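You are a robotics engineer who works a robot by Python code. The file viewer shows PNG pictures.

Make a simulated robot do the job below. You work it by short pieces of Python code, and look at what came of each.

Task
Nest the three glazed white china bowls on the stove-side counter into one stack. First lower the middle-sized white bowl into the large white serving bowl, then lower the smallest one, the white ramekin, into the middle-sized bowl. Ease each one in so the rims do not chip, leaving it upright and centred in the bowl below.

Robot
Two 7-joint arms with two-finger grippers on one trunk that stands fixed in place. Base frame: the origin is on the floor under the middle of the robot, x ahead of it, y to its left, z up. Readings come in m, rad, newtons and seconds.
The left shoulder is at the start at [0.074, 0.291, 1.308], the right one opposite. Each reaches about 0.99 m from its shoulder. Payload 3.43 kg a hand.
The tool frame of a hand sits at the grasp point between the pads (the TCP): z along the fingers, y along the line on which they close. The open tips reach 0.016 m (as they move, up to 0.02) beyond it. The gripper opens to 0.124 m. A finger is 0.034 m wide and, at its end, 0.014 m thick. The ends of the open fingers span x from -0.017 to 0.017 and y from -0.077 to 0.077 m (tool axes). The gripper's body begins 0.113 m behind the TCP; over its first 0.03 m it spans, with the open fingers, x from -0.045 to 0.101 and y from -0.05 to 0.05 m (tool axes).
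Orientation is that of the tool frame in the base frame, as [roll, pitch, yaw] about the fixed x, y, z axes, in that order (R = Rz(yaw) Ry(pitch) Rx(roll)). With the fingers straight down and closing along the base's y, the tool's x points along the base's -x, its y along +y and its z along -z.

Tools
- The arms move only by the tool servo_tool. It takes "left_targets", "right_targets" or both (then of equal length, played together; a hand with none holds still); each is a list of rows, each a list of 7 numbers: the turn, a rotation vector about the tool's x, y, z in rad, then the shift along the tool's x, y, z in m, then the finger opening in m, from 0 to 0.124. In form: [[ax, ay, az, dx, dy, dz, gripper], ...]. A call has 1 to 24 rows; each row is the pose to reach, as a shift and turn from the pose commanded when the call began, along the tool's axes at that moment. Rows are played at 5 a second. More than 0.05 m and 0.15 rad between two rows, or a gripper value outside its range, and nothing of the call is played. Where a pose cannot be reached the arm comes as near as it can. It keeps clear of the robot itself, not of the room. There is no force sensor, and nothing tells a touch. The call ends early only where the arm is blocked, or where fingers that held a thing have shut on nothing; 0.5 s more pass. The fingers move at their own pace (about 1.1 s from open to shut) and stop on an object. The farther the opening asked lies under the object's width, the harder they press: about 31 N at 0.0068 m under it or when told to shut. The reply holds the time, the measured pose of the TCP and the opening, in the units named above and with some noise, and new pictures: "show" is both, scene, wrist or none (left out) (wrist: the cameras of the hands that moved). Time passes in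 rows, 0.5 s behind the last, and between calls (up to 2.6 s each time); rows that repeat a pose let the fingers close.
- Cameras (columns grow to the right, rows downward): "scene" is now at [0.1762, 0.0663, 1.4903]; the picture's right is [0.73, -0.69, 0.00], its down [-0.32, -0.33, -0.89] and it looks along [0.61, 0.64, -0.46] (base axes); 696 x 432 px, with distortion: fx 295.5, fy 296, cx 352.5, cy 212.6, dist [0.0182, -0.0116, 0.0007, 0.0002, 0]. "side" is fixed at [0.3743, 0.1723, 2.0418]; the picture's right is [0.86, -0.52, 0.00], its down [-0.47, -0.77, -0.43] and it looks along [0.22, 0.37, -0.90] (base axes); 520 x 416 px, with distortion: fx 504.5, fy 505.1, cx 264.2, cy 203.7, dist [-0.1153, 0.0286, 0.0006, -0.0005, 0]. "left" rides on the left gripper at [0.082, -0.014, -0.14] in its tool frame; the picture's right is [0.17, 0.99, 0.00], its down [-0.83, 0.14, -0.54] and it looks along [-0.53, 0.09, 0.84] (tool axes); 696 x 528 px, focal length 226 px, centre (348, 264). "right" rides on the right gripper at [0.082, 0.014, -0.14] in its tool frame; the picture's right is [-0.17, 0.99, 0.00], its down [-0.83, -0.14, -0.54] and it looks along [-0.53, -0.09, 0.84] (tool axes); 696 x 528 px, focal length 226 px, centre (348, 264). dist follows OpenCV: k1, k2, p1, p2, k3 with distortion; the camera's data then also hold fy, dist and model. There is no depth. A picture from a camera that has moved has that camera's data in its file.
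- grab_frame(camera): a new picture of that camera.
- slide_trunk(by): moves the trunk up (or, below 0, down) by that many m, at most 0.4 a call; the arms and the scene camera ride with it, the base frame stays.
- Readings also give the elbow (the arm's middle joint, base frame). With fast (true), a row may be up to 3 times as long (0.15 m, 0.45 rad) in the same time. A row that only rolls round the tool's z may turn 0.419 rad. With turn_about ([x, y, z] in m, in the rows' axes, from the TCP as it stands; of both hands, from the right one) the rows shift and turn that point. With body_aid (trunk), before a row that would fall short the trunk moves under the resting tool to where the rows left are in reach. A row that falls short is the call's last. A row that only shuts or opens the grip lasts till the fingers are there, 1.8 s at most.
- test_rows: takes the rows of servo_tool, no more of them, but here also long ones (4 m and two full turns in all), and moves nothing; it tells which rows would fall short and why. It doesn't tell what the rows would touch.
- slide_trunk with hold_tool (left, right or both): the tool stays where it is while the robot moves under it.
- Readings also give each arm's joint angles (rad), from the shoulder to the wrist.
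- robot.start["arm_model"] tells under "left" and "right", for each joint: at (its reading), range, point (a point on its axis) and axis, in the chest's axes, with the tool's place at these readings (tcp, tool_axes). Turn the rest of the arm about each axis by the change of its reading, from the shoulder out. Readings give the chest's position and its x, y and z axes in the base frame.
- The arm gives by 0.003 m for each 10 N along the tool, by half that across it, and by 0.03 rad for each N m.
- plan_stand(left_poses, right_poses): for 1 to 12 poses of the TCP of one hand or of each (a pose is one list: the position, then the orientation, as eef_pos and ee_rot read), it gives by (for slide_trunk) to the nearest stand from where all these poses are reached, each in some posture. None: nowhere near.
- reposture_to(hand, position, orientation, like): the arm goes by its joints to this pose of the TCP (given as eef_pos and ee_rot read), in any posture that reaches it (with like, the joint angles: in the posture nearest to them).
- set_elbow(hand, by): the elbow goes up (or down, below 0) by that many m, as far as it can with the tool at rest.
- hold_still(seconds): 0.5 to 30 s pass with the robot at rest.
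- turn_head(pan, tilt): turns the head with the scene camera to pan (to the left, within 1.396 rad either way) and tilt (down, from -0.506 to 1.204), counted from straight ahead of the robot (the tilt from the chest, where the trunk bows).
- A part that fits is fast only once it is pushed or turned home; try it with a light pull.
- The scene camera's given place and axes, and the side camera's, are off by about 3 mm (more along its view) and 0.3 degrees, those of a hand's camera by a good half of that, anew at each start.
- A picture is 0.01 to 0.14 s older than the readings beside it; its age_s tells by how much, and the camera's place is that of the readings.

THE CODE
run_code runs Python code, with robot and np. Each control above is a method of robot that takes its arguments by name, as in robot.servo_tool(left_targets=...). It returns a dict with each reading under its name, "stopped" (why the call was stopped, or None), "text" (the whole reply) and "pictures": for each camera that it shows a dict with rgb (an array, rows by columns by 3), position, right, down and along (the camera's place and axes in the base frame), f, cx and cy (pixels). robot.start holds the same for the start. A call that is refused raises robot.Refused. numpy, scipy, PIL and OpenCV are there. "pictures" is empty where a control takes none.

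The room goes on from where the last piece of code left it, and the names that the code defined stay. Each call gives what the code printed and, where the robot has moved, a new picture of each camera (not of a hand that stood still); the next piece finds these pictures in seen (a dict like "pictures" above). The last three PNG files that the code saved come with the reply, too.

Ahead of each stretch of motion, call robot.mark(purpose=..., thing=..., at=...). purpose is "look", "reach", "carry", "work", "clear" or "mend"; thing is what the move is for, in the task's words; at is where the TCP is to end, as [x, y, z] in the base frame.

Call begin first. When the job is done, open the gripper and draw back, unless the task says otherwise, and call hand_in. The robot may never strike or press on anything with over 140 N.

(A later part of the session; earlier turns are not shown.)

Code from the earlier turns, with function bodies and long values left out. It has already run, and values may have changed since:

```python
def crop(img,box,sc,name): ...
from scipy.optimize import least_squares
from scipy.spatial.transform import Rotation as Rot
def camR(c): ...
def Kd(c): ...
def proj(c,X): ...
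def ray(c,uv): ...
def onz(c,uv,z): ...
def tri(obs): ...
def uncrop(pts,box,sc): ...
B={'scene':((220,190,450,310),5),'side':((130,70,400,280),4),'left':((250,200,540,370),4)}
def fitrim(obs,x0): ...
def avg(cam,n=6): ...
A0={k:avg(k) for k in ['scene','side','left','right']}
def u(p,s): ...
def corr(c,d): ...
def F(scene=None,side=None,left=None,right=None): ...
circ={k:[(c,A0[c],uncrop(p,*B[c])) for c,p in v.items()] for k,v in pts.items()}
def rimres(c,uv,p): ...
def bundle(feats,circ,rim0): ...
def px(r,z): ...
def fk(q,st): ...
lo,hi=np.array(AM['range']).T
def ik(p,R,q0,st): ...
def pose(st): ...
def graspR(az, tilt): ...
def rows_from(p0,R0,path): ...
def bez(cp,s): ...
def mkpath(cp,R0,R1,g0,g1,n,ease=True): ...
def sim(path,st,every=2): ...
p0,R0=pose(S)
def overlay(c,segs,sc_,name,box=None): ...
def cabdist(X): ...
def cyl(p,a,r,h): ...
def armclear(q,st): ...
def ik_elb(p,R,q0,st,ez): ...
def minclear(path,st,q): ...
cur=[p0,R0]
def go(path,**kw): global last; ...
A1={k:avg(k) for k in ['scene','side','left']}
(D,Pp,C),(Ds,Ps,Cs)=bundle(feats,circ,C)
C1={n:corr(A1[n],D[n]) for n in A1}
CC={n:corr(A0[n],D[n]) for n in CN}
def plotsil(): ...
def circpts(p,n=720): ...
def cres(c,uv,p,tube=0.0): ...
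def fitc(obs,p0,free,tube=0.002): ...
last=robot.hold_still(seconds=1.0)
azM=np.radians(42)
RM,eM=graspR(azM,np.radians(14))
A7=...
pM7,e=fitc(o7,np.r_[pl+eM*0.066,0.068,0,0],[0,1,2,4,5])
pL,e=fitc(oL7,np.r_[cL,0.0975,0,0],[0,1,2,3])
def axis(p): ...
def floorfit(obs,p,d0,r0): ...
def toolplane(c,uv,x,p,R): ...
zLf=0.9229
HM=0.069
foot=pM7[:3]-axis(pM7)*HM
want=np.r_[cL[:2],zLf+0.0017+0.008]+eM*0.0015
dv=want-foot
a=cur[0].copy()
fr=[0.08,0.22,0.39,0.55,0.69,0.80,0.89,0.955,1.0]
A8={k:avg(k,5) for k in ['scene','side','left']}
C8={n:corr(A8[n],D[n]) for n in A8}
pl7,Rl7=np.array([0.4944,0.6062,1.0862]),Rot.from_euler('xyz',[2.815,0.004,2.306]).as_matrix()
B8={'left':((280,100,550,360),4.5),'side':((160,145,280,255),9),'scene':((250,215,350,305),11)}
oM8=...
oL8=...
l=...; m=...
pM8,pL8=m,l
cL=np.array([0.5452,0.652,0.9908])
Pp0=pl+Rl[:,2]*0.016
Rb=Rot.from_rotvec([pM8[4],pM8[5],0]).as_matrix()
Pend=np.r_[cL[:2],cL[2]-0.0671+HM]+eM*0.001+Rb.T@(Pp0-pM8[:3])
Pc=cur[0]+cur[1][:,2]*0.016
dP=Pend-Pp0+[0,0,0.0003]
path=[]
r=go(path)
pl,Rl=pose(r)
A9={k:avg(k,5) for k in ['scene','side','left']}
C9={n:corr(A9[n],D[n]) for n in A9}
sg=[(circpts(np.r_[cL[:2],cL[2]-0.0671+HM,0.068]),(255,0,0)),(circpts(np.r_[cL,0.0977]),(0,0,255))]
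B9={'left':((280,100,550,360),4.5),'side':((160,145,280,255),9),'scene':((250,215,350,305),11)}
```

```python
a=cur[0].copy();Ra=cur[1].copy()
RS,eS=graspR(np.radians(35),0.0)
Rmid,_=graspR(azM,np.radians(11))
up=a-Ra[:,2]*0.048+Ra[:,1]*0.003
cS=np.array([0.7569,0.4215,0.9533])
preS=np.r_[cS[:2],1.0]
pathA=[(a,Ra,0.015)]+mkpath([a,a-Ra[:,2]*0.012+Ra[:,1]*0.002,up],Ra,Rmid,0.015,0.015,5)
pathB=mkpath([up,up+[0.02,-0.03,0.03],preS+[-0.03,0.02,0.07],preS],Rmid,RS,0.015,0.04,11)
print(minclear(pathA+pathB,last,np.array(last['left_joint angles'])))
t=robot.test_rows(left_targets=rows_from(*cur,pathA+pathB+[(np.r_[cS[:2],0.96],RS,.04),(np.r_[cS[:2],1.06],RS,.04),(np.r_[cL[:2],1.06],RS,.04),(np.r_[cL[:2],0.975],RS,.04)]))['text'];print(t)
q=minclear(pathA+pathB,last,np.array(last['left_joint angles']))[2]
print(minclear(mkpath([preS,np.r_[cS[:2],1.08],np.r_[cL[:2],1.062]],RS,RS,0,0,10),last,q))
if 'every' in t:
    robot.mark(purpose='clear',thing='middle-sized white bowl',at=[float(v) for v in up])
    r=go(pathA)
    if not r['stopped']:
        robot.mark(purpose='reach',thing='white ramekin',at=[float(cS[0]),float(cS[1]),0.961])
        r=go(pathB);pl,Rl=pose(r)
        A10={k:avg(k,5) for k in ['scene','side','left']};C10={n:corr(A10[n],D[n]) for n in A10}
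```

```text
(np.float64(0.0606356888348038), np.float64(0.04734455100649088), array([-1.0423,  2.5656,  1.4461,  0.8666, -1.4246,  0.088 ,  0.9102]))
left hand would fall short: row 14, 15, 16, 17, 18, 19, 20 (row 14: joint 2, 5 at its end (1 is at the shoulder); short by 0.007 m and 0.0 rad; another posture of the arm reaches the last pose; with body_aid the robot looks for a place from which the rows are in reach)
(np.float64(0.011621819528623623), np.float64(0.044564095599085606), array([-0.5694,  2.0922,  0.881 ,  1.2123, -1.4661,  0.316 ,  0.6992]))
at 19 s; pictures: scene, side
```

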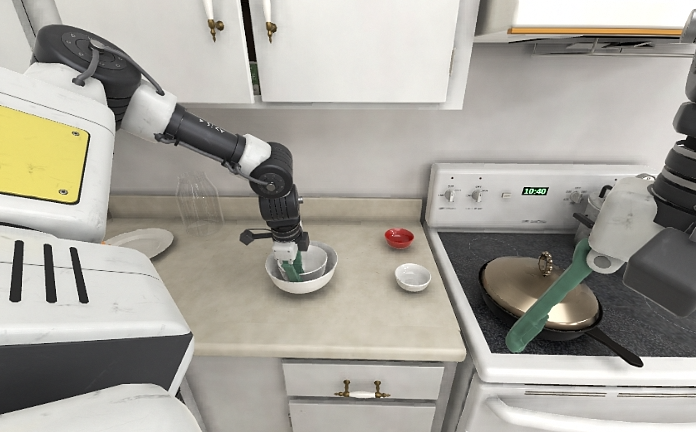

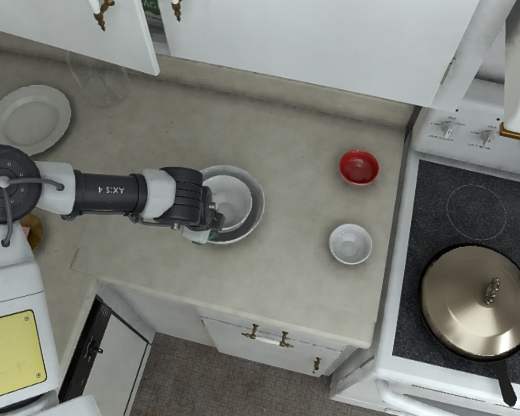

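```python
rng=np.random.default_rng(0)
def iks(p,R,st,n=60):
    out=[]
    for i in range(n):
        q0=lo+(hi-lo)*rng.random(7)
        def res(q):
            a,b,_,_=fk(q,st);return np.r_[a-p,0.3*Rot.from_matrix(b@R.T).as_rotvec()]
        r=least_squares(res,q0,bounds=(lo,hi),max_nfev=60)
        if np.linalg.norm(r.fun)<5e-4: out.append(r.x)
    return sorted(out,key=lambda q:q[1])
for nm,p in [('S',np.r_[cS[:2],0.961]),('Lup',np.r_[cL[:2],1.06])]:
    print(nm);prev=None
    for q in iks(p,RS,last,50):
        if prev is None or np.abs(q-prev).max()>0.15:
            Pj=fk(q,last)[2];print(q.round(2),Pj[3].round(2),Pj[4].round(2),'%.3f'%armclear(q,last));prev=q
print(robot.plan_stand(left_poses=[list(map(float,np.r_[p,Rot.from_matrix(RS).as_euler('xyz')])) for p in [np.r_[cS[:2],0.961],np.r_[cS[:2],1.03],np.r_[cL[:2],1.06],np.r_[cL[:2],0.975]]])['text'])
```

```text
S
[ 1.89  0.08  0.21  0.04  1.07 -1.35 -2.14] [0.46 0.33 1.28] [0.73 0.35 1.22] 0.144
[ 1.48  0.16  0.04  0.82  0.19 -1.86 -1.3 ] [0.41 0.35 1.14] [0.68 0.4  1.18] 0.143
[ 1.69  0.26  0.19  0.39 -1.04 -1.68 -0.22] [0.43 0.39 1.21] [0.7  0.48 1.2 ] 0.136
Lup
[2.29 0.19 1.73 1.21 1.47 0.31 2.36] [0.43 0.39 1.4 ] [0.52 0.66 1.38] 0.008
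[2.51 0.23 2.07 1.34 1.07 0.59 2.15] [0.41 0.41 1.46] [0.5  0.65 1.37] 0.027
[2.61 0.28 2.23 1.39 0.82 0.69 2.01] [0.39 0.42 1.49] [0.5  0.64 1.37] 0.032
[2.69 0.32 2.36 1.42 0.61 0.74 1.89] [0.37 0.43 1.51] [0.49 0.64 1.36] 0.030
[2.79 0.42 2.57 1.46 0.23 0.79 1.66] [0.34 0.46 1.53] [0.5  0.62 1.36] 0.035
[ 2.71  0.98 -2.57  1.27 -1.29  0.46  0.78] [0.27 0.6  1.43] [0.54 0.62 1.38] 0.022
[ 2.6   1.04 -2.32  1.22 -1.43  0.34  0.71] [0.27 0.61 1.41] [0.54 0.63 1.38] 0.014
[-0.48  2.13  0.7   1.25 -1.37  0.4   0.75] [0.27 0.61 1.42] [0.54 0.62 1.38] 0.018
[-0.4   2.18  0.52  1.29 -1.25  0.49  0.8 ] [0.27 0.6  1.44] [0.54 0.62 1.38] 0.025
[-0.3   2.29  0.21  1.35 -0.99  0.63  0.95] [0.27 0.58 1.47] [0.53 0.61 1.37] 0.038
[-0.27  2.35  0.07  1.39 -0.83  0.68  1.04] [0.28 0.56 1.49] [0.52 0.61 1.37] 0.044
[-0.25  2.5  -0.19  1.44 -0.46  0.77  1.26] [0.3  0.53 1.52] [0.51 0.61 1.36] 0.046
by: 0.0
at 19 s; pictures: scene, side
```

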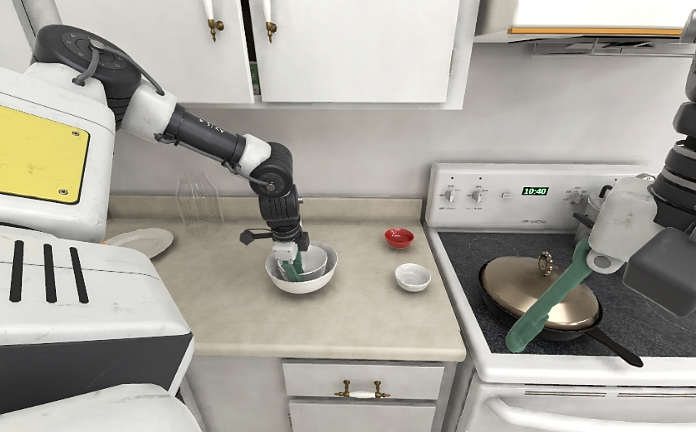

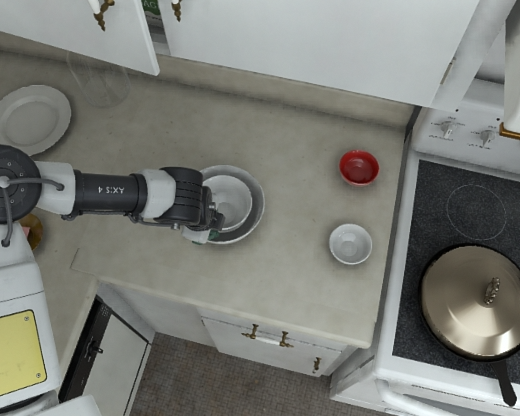

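```python
def leanR(lean_az,tilt,yaw_az):
    # wrist displaced toward lean_az; closing axis roughly along yaw_az
    Rv,_=graspR(yaw_az,0.0);d=np.array([np.cos(lean_az),np.sin(lean_az),0])
    return Rot.from_rotvec(np.cross([0,0,1.],d)*tilt).as_matrix()@Rv
def ikb(p,R,st,seeds,marg=0.04):
    best=None
    for q0 in seeds:
        def res(q):
            a,b,_,_=fk(q,st);return np.r_[a-p,0.3*Rot.from_matrix(b@R.T).as_rotvec()]
        l2=lo+marg;l2[1]=1.7
        r=least_squares(res,np.clip(q0,l2+1e-3,hi-marg-1e-3),bounds=(l2,hi-marg),max_nfev=80)
        e=np.linalg.norm(r.fun)
        if best is None or e<best[0]:best=(e,r.x)
        if e<3e-4:break
    return best
seeds=[np.array([-0.8,2.45,1.0,1.1,-1.2,0.2,1.0]),np.array([-0.6,2.5,0.4,1.1,-0.7,0.5,1.4])]
for la in (90,120,150,180,210):
    for tl in (0,5,10,15,20):
        e,q=ikb(np.r_[cS[:2],0.961],leanR(np.radians(la),np.radians(tl),np.radians(42)),last,seeds)
        e2,q2=ikb(np.r_[cS[:2],1.0],leanR(np.radians(la),np.radians(tl),np.radians(42)),last,[q])
        print(la,tl,'%.4f %.4f'%(e,e2),q.round(2))
```

```text
90 0 0.0544 0.0540 [-1.11  2.53  1.48  0.93 -1.36  0.04  1.05]
90 5 0.0508 0.0504 [-1.09  2.53  1.42  0.89 -1.32  0.17  1.03]
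90 10 0.0484 0.0479 [-1.06  2.53  1.31  0.86 -1.25  0.33  1.04]
90 15 0.0466 0.0460 [-1.02  2.53  1.16  0.85 -1.13  0.52  1.08]
90 20 0.0450 0.0443 [-0.98  2.53  0.98  0.86 -0.96  0.71  1.18]
120 0 0.0544 0.0540 [-1.11  2.53  1.48  0.93 -1.36  0.04  1.05]
120 5 0.0419 0.0414 [-1.1   2.53  1.43  0.89 -1.31  0.14  1.03]
120 10 0.0301 0.0295 [-1.08  2.53  1.36  0.86 -1.23  0.26  1.03]
120 15 0.0190 0.0183 [-1.05  2.53  1.24  0.85 -1.13  0.4   1.06]
120 20 0.0084 0.0074 [-1.02  2.53  1.1   0.84 -0.99  0.56  1.12]
150 0 0.0544 0.0540 [-1.11  2.53  1.48  0.93 -1.36  0.04  1.05]
150 5 0.0363 0.0358 [-1.11  2.53  1.46  0.91 -1.31  0.08  1.04]
150 10 0.0184 0.0178 [-1.11  2.53  1.44  0.89 -1.25  0.12  1.03]
150 15 0.0008 0.0001 [-1.11  2.53  1.41  0.87 -1.19  0.17  1.03]
150 20 0.0000 0.0006 [-0.83  2.53  0.71  1.15 -0.61  0.43  1.48]
180 0 0.0544 0.0540 [-1.11  2.53  1.48  0.93 -1.36  0.04  1.05]
180 5 0.0359 0.0354 [-1.11  2.53  1.47  0.94 -1.32  0.02  1.06]
180 10 0.0175 0.0169 [-1.11  2.53  1.46  0.95 -1.27  0.    1.08]
180 15 0.0000 0.0001 [-1.08  2.53  1.36  0.99 -1.18  0.02  1.14]
180 20 0.0002 0.0004 [-0.85  2.53  0.84  1.23 -0.8   0.16  1.45]
210 0 0.0544 0.0540 [-1.11  2.53  1.48  0.93 -1.36  0.04  1.05]
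210 5 0.0407 0.0402 [-1.11  2.53  1.47  0.96 -1.33 -0.02  1.08]
210 10 0.0279 0.0272 [-1.11  2.53  1.46  1.01 -1.3  -0.09  1.12]
210 15 0.0161 0.0150 [-1.11  2.53  1.45  1.06 -1.27 -0.16  1.16]
210 20 0.0056 0.0039 [-1.11  2.53  1.43  1.11 -1.24 -0.24  1.21]
at 19 s; pictures: none, as the robot has not moved
```

```python
crop(A0['scene']['rgb'],(495,270,575,360),11,'a.png');crop(A0['scene']['rgb'],(200,155,275,220),14,'b.png');crop(A1['left']['rgb'],(280,210,425,300),9,'c.png')
for la in (155,165,175):
  for tl in (14,17,20,23):
    R_=leanR(np.radians(la),np.radians(tl),np.radians(la-90));g=np.r_[cS[:2],0.96];g[:2]-=R_[:2,2]*0.015
    pr=g+[0,0,0.04]
    pB=mkpath([up,up+[0.02,-0.03,0.03],pr+[-0.03,0.02,0.07],pr],Rmid,R_,0.015,0.04,11)
    print(la,tl,robot.test_rows(left_targets=rows_from(*cur,pathA+pB+[(g+[0,0,.02],R_,.04),(g,R_,.04)]))['text'][:230])
```

```text
155 14 every row is in reach
155 17 every row is in reach
155 20 every row is in reach
155 23 every row is in reach
165 14 every row is in reach
165 17 every row is in reach
165 20 every row is in reach
165 23 every row is in reach
175 14 every row is in reach
175 17 every row is in reach
175 20 every row is in reach
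175 23 every row is in reach
at 19 s; pictures: scene, side, a.png, b.png, c.png
```

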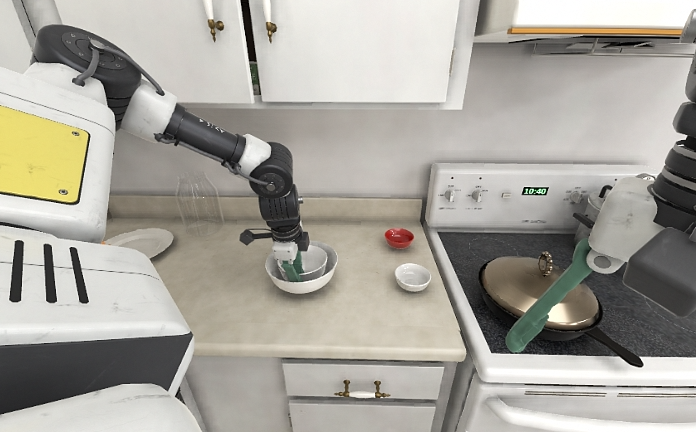

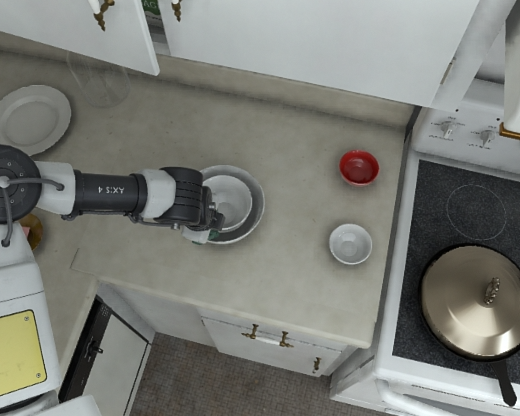

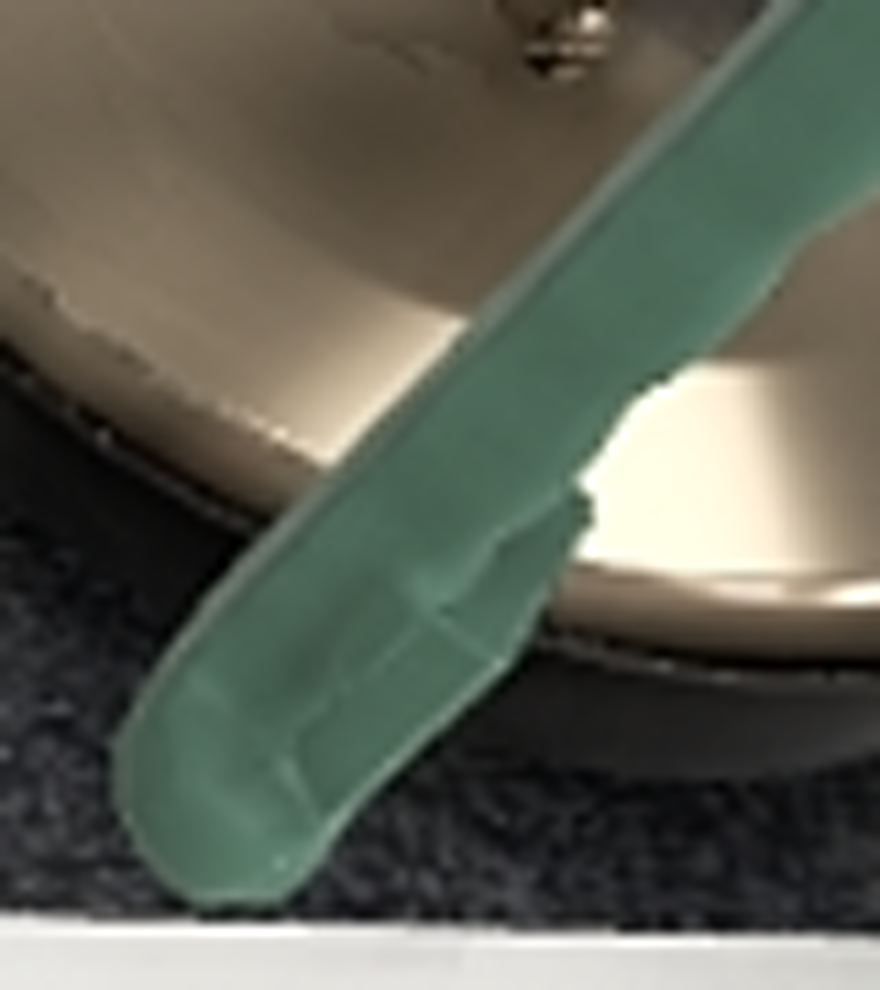

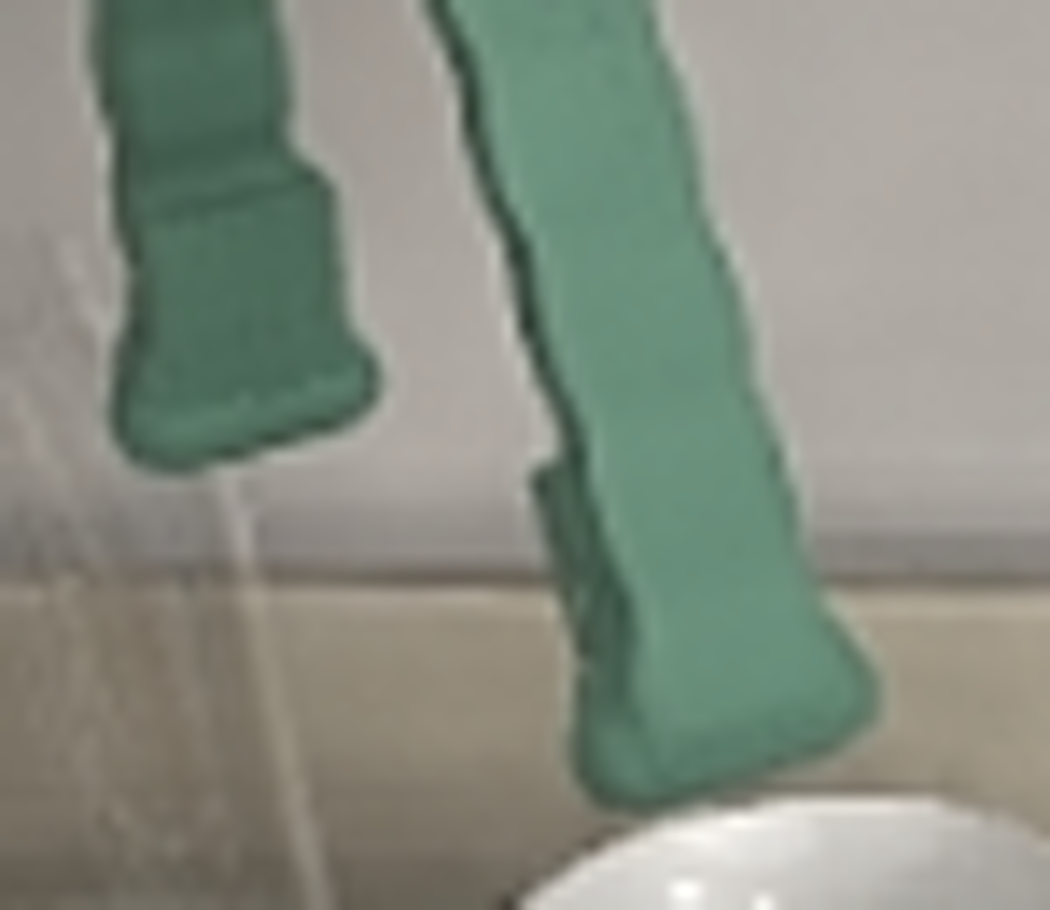

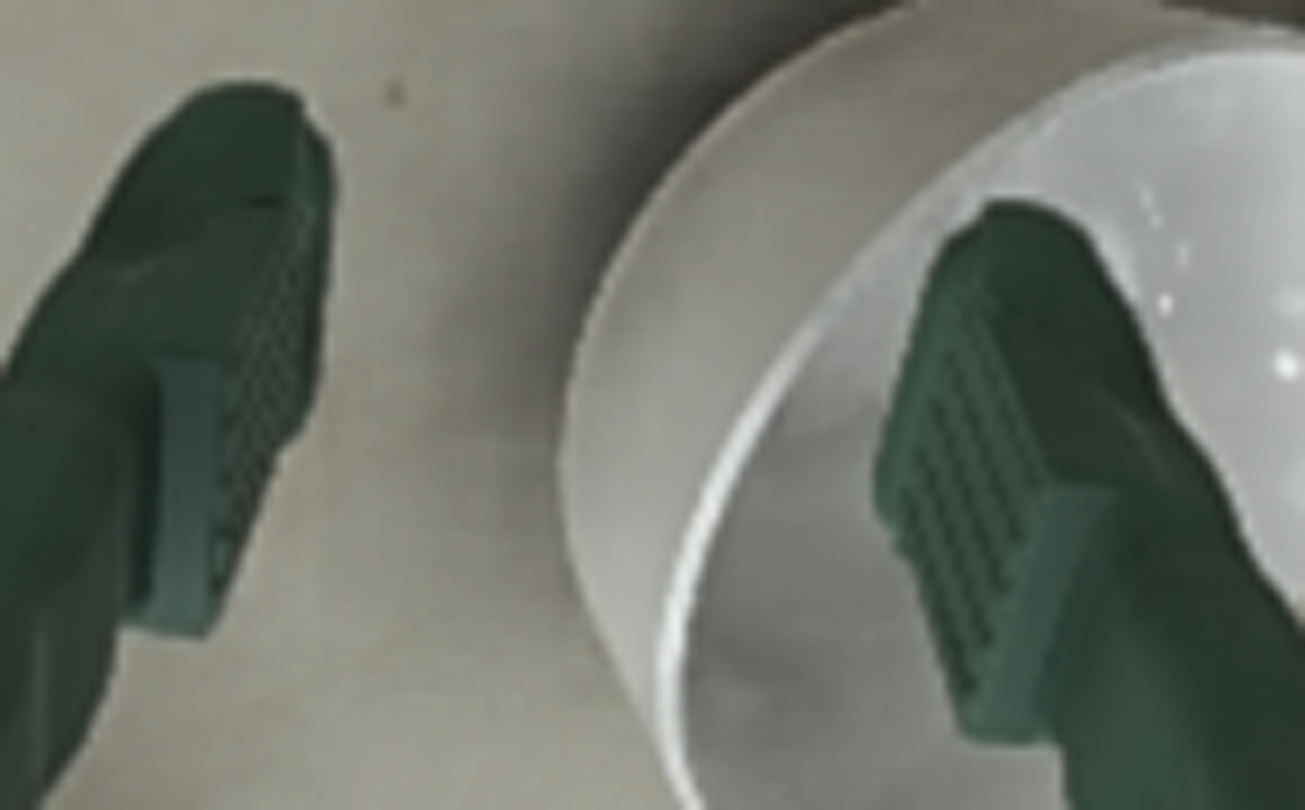

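```python
p1_,R1_=np.array([0.4946,0.8921,1.0249]),Rot.from_euler('xyz',[2.589,0,2.355]).as_matrix()
print(toolplane(C1['left'],uncrop([(235,172),(1020,290)],(280,210),9),0.0105,p1_,R1_))
print((tri([(CC['scene'],uncrop((648,738),(200,155),14)),(CC['side'],uncrop((603,732),(0,80),4))])[0]-p0)@R0,(tri([(CC['scene'],uncrop((812,685),(200,155),14)),(CC['side'],uncrop((646,708),(0,80),4))])[0]-p0)@R0)
RS=leanR(np.radians(165),np.radians(15),np.radians(75))
dl=np.array([np.cos(np.radians(165)),np.sin(np.radians(165)),0])
gS=np.r_[cS[:2],cS[2]+0.002-0.0065]-dl*0.0025-RS[:,2]*0.012
preS=gS+[0,0,0.036];print(gS)
pathB=mkpath([up,up+[0.02,-0.03,0.03],preS+[-0.03,0.02,0.07],preS],Rmid,RS,0.015,0.04,12)
print(minclear(pathA+pathB,last,np.array(last['left_joint angles'])))
t=robot.test_rows(left_targets=rows_from(*cur,pathA+pathB+[(gS,RS,.04),(gS+[0,0,.06],RS,.04),(np.r_[cL[:2],1.06],RS,.04),(np.r_[cL[:2],0.975],RS,.04)]))['text'];print(t)
if 'every' in t:
    robot.mark(purpose='clear',thing='middle-sized white bowl',at=[float(v) for v in up])
    r=go(pathA)
    if not r['stopped'] and r['left_gripper_width']>0.012:
        robot.mark(purpose='reach',thing='white ramekin',at=[float(v) for v in gS])
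        r=go(pathB);pl,Rl=pose(r)
        A10={k:avg(k,5) for k in ['scene','side','left','right']};C10={n:corr(A10[n],D[n]) for n in A10}
        B10={'left':((270,150,440,310),7),'side':((160,145,280,255),9),'right':((485,235,575,315),11)}
        for k,n in zip(B10,'abc'):crop(A10[k]['rgb'],*B10[k],n+'.png')
```

```text
[[ 0.0105 -0.033   0.0085]
 [ 0.0105  0.033   0.0082]]
[ 0.0102 -0.0704  0.0073] [-0.0097 -0.0706  0.0071]
[0.7563 0.4217 0.9604]
(np.float64(0.1112154139392295), np.float64(9.353734309383276e-05), array([-0.8185,  2.5656,  0.8463,  1.0994, -0.8929,  0.3821,  1.9523]))
every row is in reach
clock: 21.5
left_eef_pos: [0.4913, 0.6051, 1.0323]
left_ee_rot: [2.95, 0.001, 2.304]
left_gripper_width: 0.0147
left_joint angles: [-0.019, 2.166, 0.075, 1.88, -0.909, 0.169, 1.339]
left_elbow: [0.2047, 0.6081, 1.4849]
right_eef_pos: [0.4328, 0.028, 1.2592]
right_ee_rot: [3.141, 0.0, -3.14]
right_gripper_width: 0.1239
right_joint angles: [2.847, -0.017, -1.719, 1.646, -1.328, 0.798, -3.011]
right_elbow: [0.3392, -0.2524, 1.5837]
left joints allow a turn about the tool's z of: [4.538, -1.745]
trunk travel left (down, up): [-0.463, 0.128]
chest position: [0.0558, -0.0002, 1.3153]
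chest axes: [[0.8948, 0.0, -0.4464], [0.0, 1.0, 0.0], [0.4464, 0.0, 0.8948]]
head pan, tilt: [0.812, 0.476]
stopped None err [-0.0011 -0.0007 -0.0013] [-0.001  -0.0004  0.0002] clear 0.12351809430986256
clock: 24.4
left_eef_pos: [0.7541, 0.4201, 0.9954]
left_ee_rot: [3.141, 0.266, 2.879]
left_gripper_width: 0.0385
left_joint angles: [-0.845, 2.557, 0.876, 1.105, -0.904, 0.356, 1.944]
left_elbow: [0.4001, 0.4805, 1.3822]
right_eef_pos: [0.4327, 0.0283, 1.2609]
right_ee_rot: [3.141, 0.003, -3.14]
right_gripper_width: 0.1239
right_joint angles: [2.827, -0.017, -1.723, 1.653, -1.321, 0.784, -3.004]
right_elbow: [0.3417, -0.2541, 1.5888]
left joints allow a turn about the tool's z of: [4.887, -1.222]
trunk travel left (down, up): [-0.463, 0.128]
chest position: [0.0541, -0.0009, 1.324]
chest axes: [[0.8996, 0.0, -0.4367], [0.0001, 1.0, 0.0], [0.4367, 0.0, 0.8996]]
head pan, tilt: [0.812, 0.476]
stopped None err [-0.0022 -0.0016 -0.001 ] [-0.0005 -0.0042 -0.0006] clear 0.1126670874974505
at 24 s; pictures: scene, left, side, a.png, b.png, c.png
```

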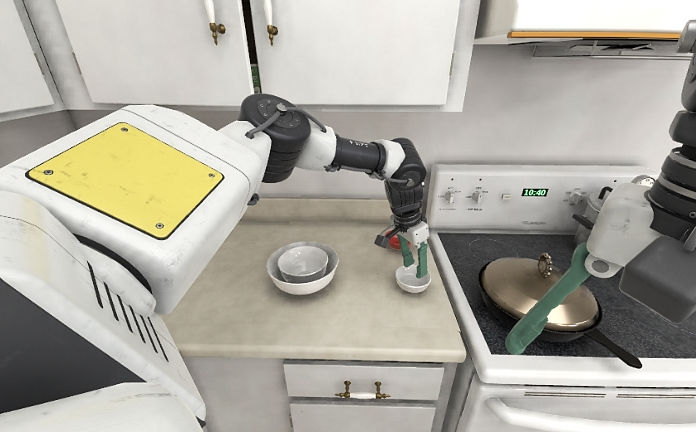

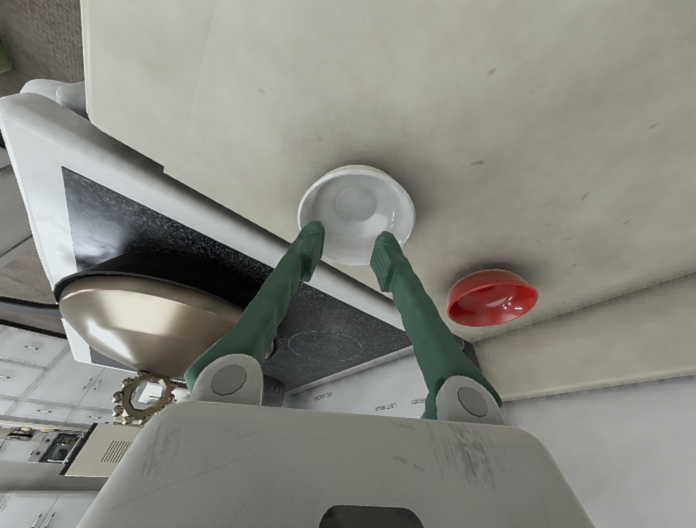

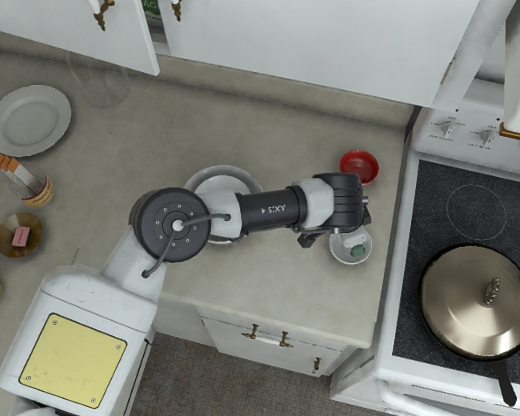

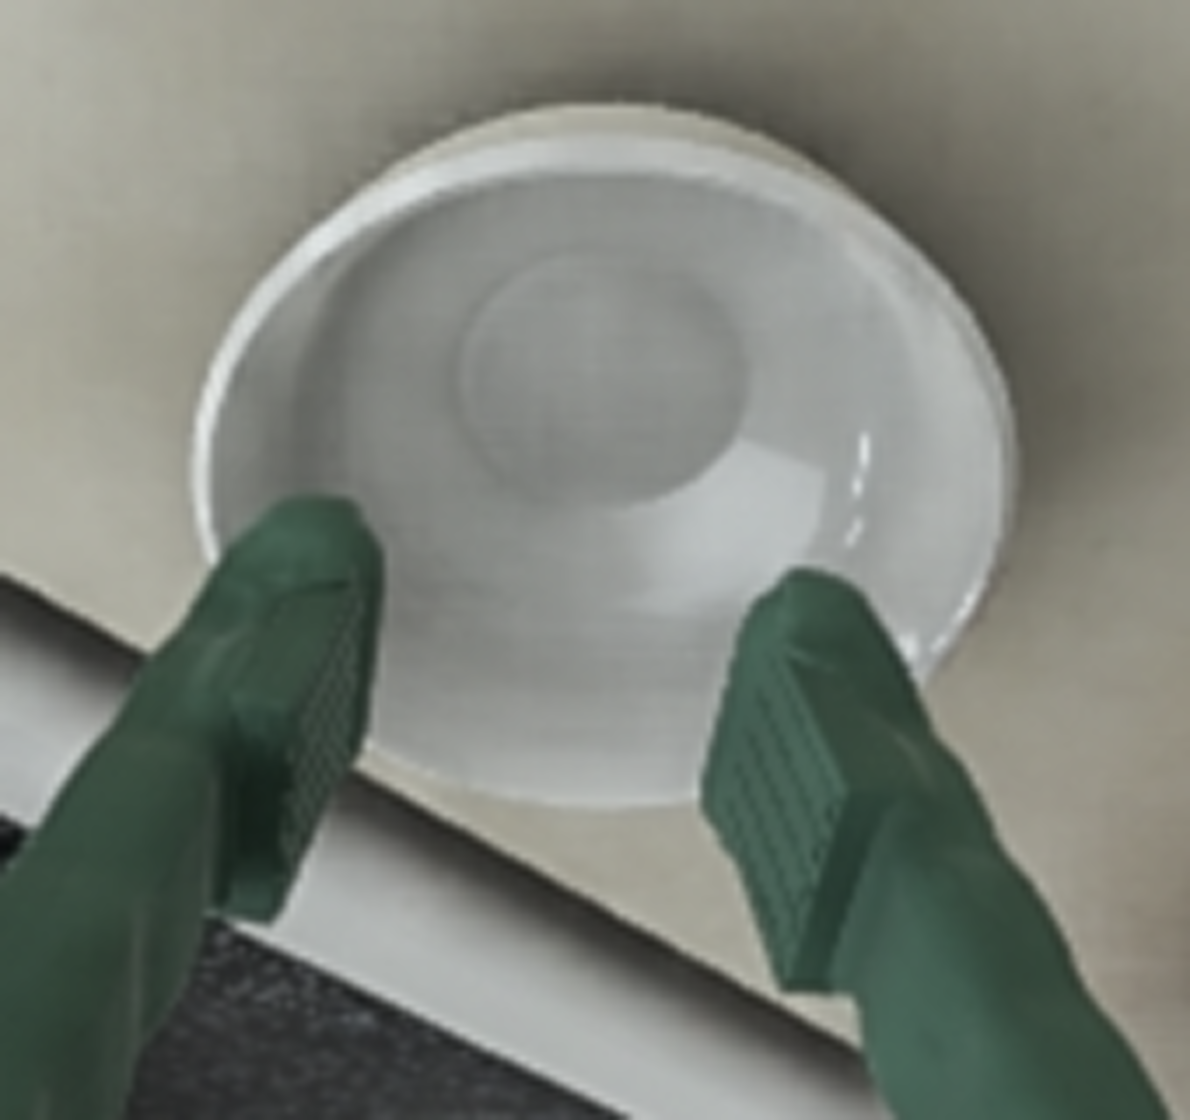

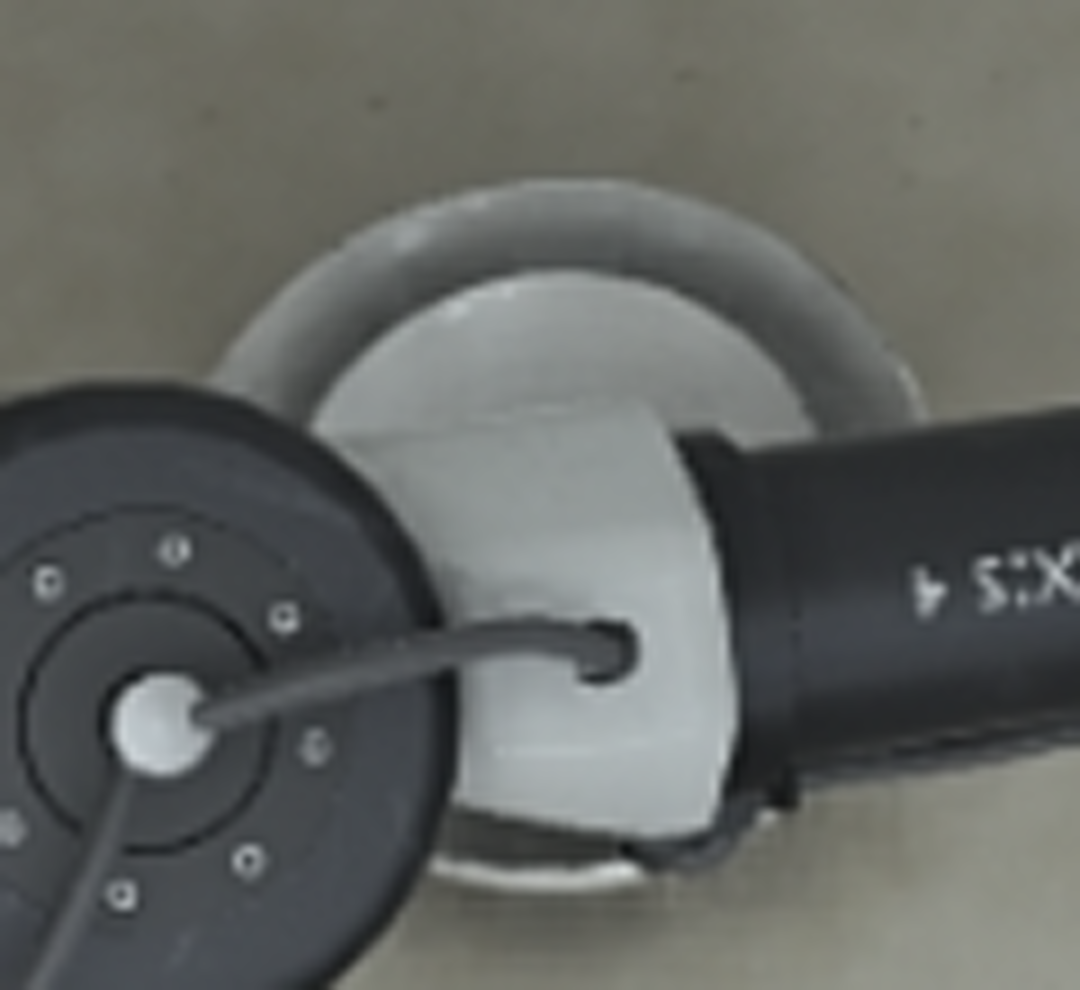

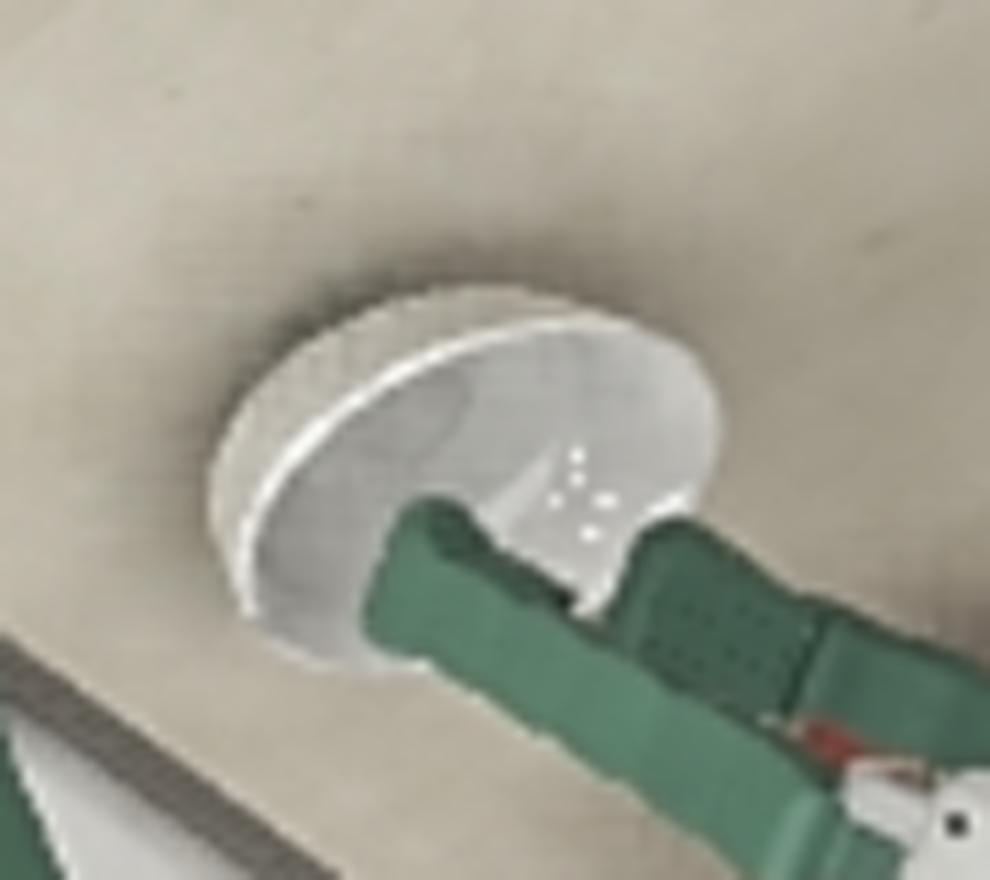

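```python
oS=[(C10['left'],uncrop([(205,548),(191,470),(205,385),(255,295),(340,215),(450,160),(590,134),(730,150),(850,205),(950,295),(1003,385),(1019,470),(1003,570),(950,662),(680,802),(590,808),(480,793),(390,755)],*B10['left']))]
pS,e=fitc(oS,np.r_[cS,0.048,0,0],[0,1,2]);print(pS,e,fitc(oS,pS,[0,1,2,4,5]))
oS0=[(corr(c,D[n]),uv) for n,c,uv in circ['S']]
print(fitc(oS+oS0,pS,[0,1,2,3]))
print('inner',fitc([(C10['left'],uncrop([(222,545),(211,470),(228,385),(280,300),(360,235),(460,192),(590,174),(720,184),(830,228),(1002,470),(985,570),(940,640)],*B10['left']))],pS,[3],tube=-0.002))
print('floor',floorfit([(C10['left'],uncrop([(455,380),(480,300),(540,258),(600,248),(690,272),(738,325),(749,385),(725,455),(670,497),(600,508),(510,485),(470,440)],*B10['left']))],pS,0.033,0.02))
print(tri([(C10['left'],np.array([477.5,162.5])),(CC['side'],uncrop((735,601),*B['side'])),(CC['scene'],uncrop((788,413),*B['scene']))]))
def tips(p,R,w,zc=0.0105):
    return np.array([p+R@[x,s*(w/2+0.0078),zc] for x in (0.0105,-0.0105) for s in (1,-1)])
def sph(c,X,r=0.007):
    v=X-c['position'];v/=np.linalg.norm(v);b=np.cross(v,[0,0,1.]);b/=np.linalg.norm(b);d=np.cross(v,b);t=np.linspace(0,2*np.pi,40)[:,None]
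    return X+r*(np.cos(t)*b+np.sin(t)*d)
for k,n,bx,s_ in [('left','a',*B10['left']),('right','b',*B10['right']),('scene','c',(385,235,445,300),15)]:
    overlay(C10[k],[(circpts(pS),(255,0,0))]+[(sph(C10[k],X),(255,255,0)) for X in tips(pl,Rl,0.0385)],s_,n+'.png',bx)
```

```text
[0.7593 0.4218 0.9578 0.048  0.     0.    ] 0.28 (array([0.759 , 0.4218, 0.9583, 0.048 , 0.0059, 0.0102]), np.float64(0.23))
(array([0.7607, 0.4216, 0.955 , 0.0485, 0.    , 0.    ]), np.float64(1.05))
inner (array([0.7593, 0.4218, 0.9578, 0.0494, 0.    , 0.    ]), np.float64(0.81))
floor (array([0.0322, 0.0206]), np.float64(0.5384630032262226))
(array([0.7309, 0.5286, 0.9117]), [array([ 0. , -3.2]), array([ 0.7, -0.4]), array([-0. , -0.3])])
at 24 s; pictures: a.png, b.png, c.png
```

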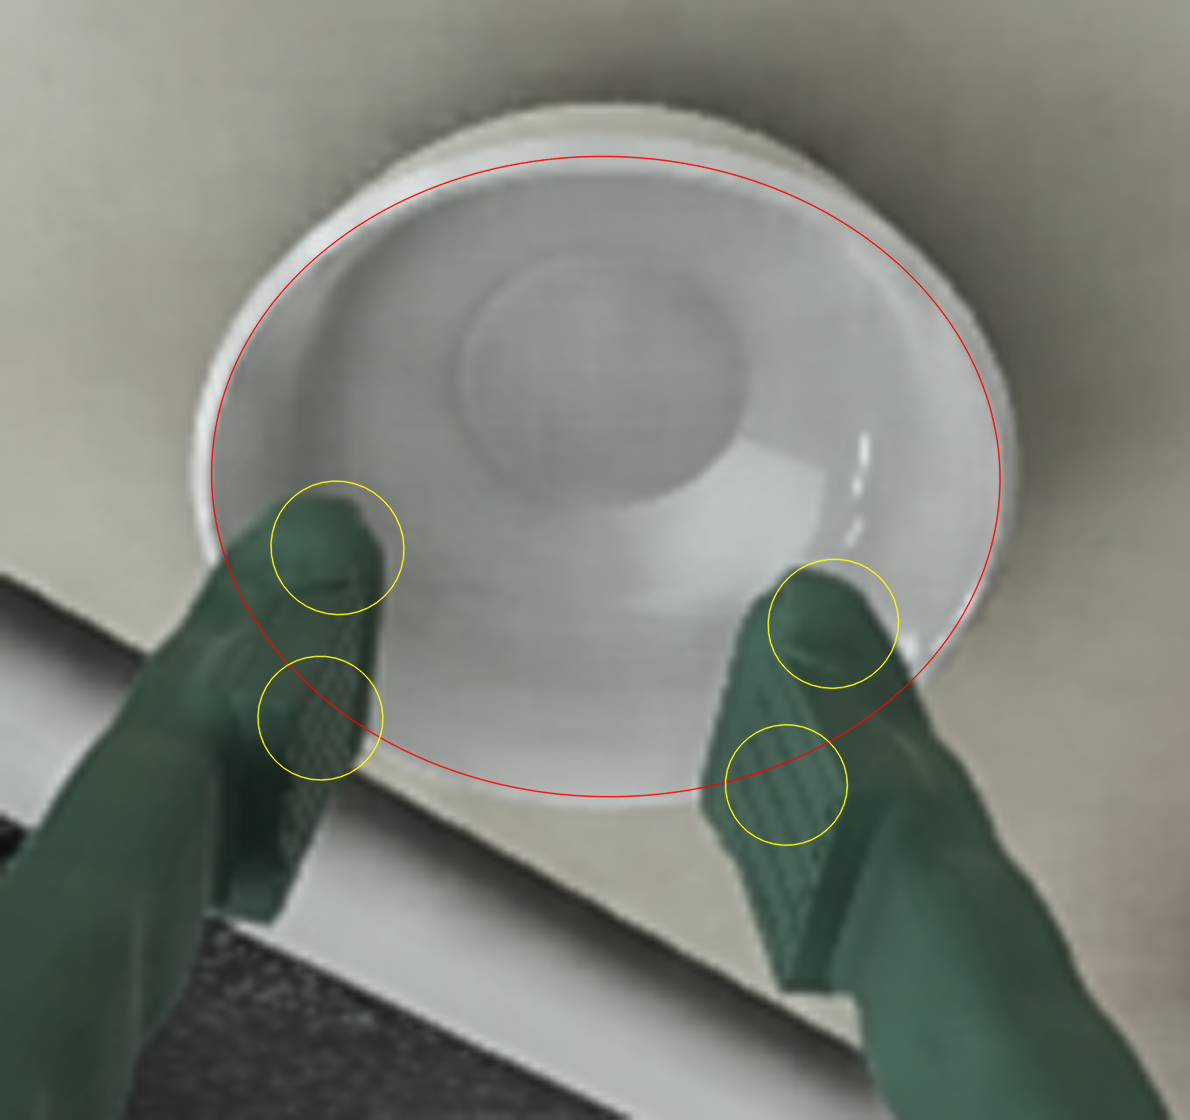

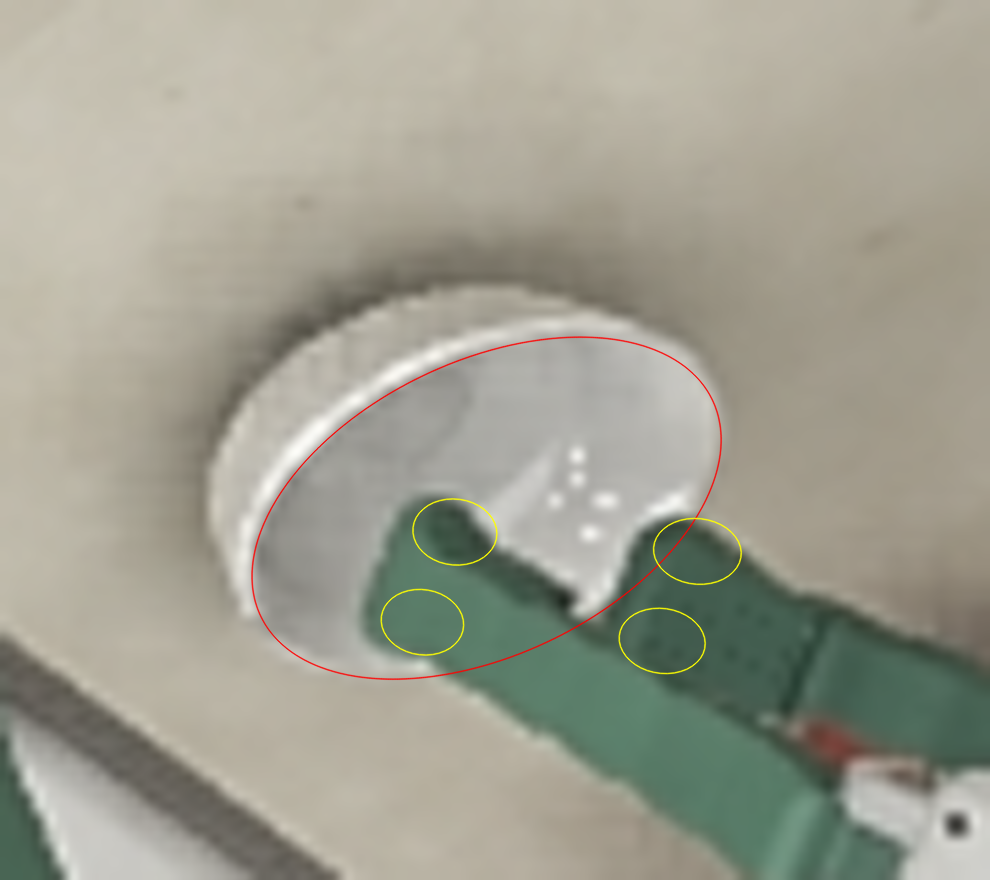

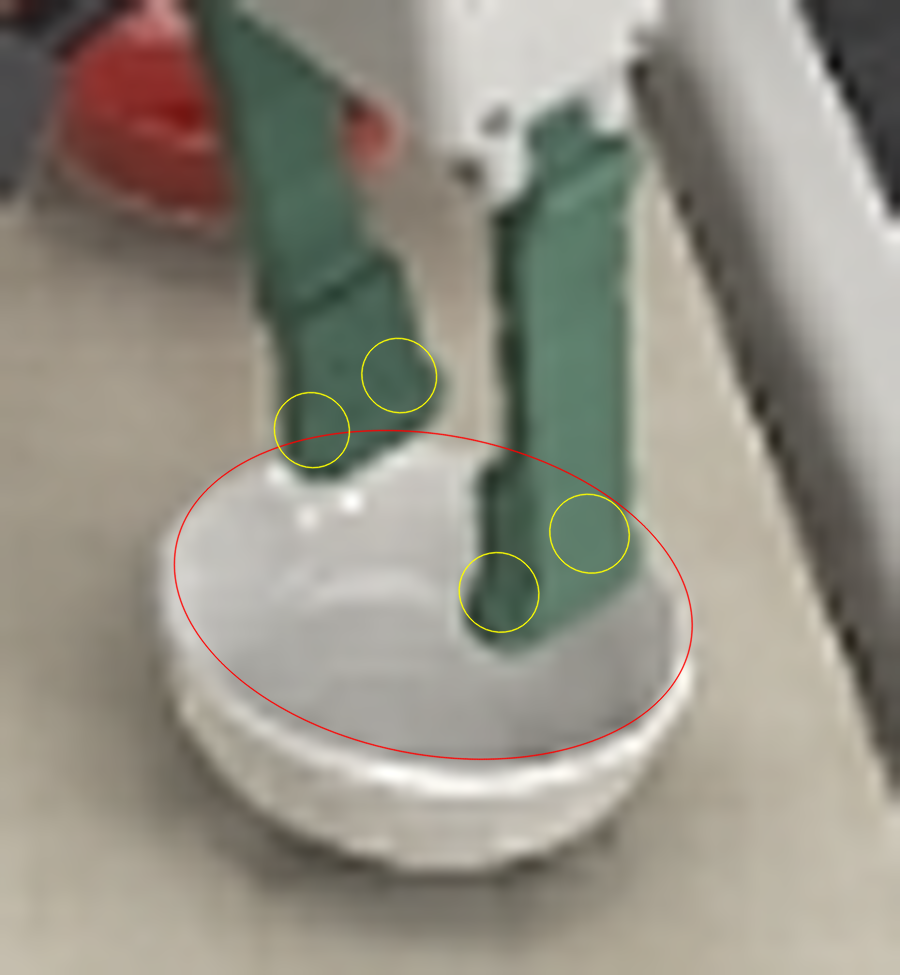

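```python
cSa=np.array([0.7596,0.4226,0.957])
gS=np.r_[cSa[:2],cSa[2]+0.002-0.007]-dl*0.003-RS[:,2]*0.0105
dv=gS-pl;print(gS,dv)
robot.mark(purpose='reach',thing='white ramekin',at=[float(v) for v in gS])
a=cur[0].copy();dv=dv+[-0.0005,-0.0005,-0.001]
r=go(mkpath([a,a+[dv[0],dv[1],dv[2]*0.4],a+dv],cur[1],RS,0.04,0.044,5));pl,Rl=pose(r)
A11={k:avg(k,5) for k in ['scene','side','left','right']};C11={n:corr(A11[n],D[n]) for n in A11}
B11={'left':((265,165,440,325),7),'right':((485,235,575,315),11),'scene':((385,240,445,300),15)}
for k,n in zip(B11,'abc'):
    overlay(C11[k],[(circpts(pS),(255,0,0))]+[(sph(C11[k],X),(255,255,0)) for X in tips(pl,Rl,r['left_gripper_width'])],B11[k][1],n+'.png',B11[k][0])
print(pl-gS)
```

```text
[0.7599 0.4225 0.9621] [ 0.0058  0.0024 -0.0333]
clock: 25.9
left_eef_pos: [0.7617, 0.423, 0.9609]
left_ee_rot: [3.141, 0.263, 2.878]
left_gripper_width: 0.0426
left_joint angles: [-0.986, 2.559, 1.045, 0.988, -0.976, 0.283, 1.824]
left_elbow: [0.41, 0.4806, 1.3446]
right_eef_pos: [0.4332, 0.0269, 1.2589]
right_ee_rot: [3.141, 0.002, -3.14]
right_gripper_width: 0.1239
right_joint angles: [2.824, -0.016, -1.723, 1.655, -1.318, 0.782, -3.0]
right_elbow: [0.3401, -0.2555, 1.5871]
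left joints allow a turn about the tool's z of: [4.712, -1.396]
trunk travel left (down, up): [-0.469, 0.122]
chest position: [0.0541, -0.0009, 1.324]
chest axes: [[0.8996, 0.0, -0.4367], [0.0, 1.0, 0.0], [0.4367, 0.0, 0.8996]]
head pan, tilt: [0.812, 0.476]
stopped None err [ 0.0001 -0.0006 -0.0012] [ 0.0002 -0.0013 -0.0016] clear 0.11671152695459891
[ 0.0018  0.0005 -0.0012]
at 26 s; pictures: scene, left, side, a.png, b.png, c.png
```

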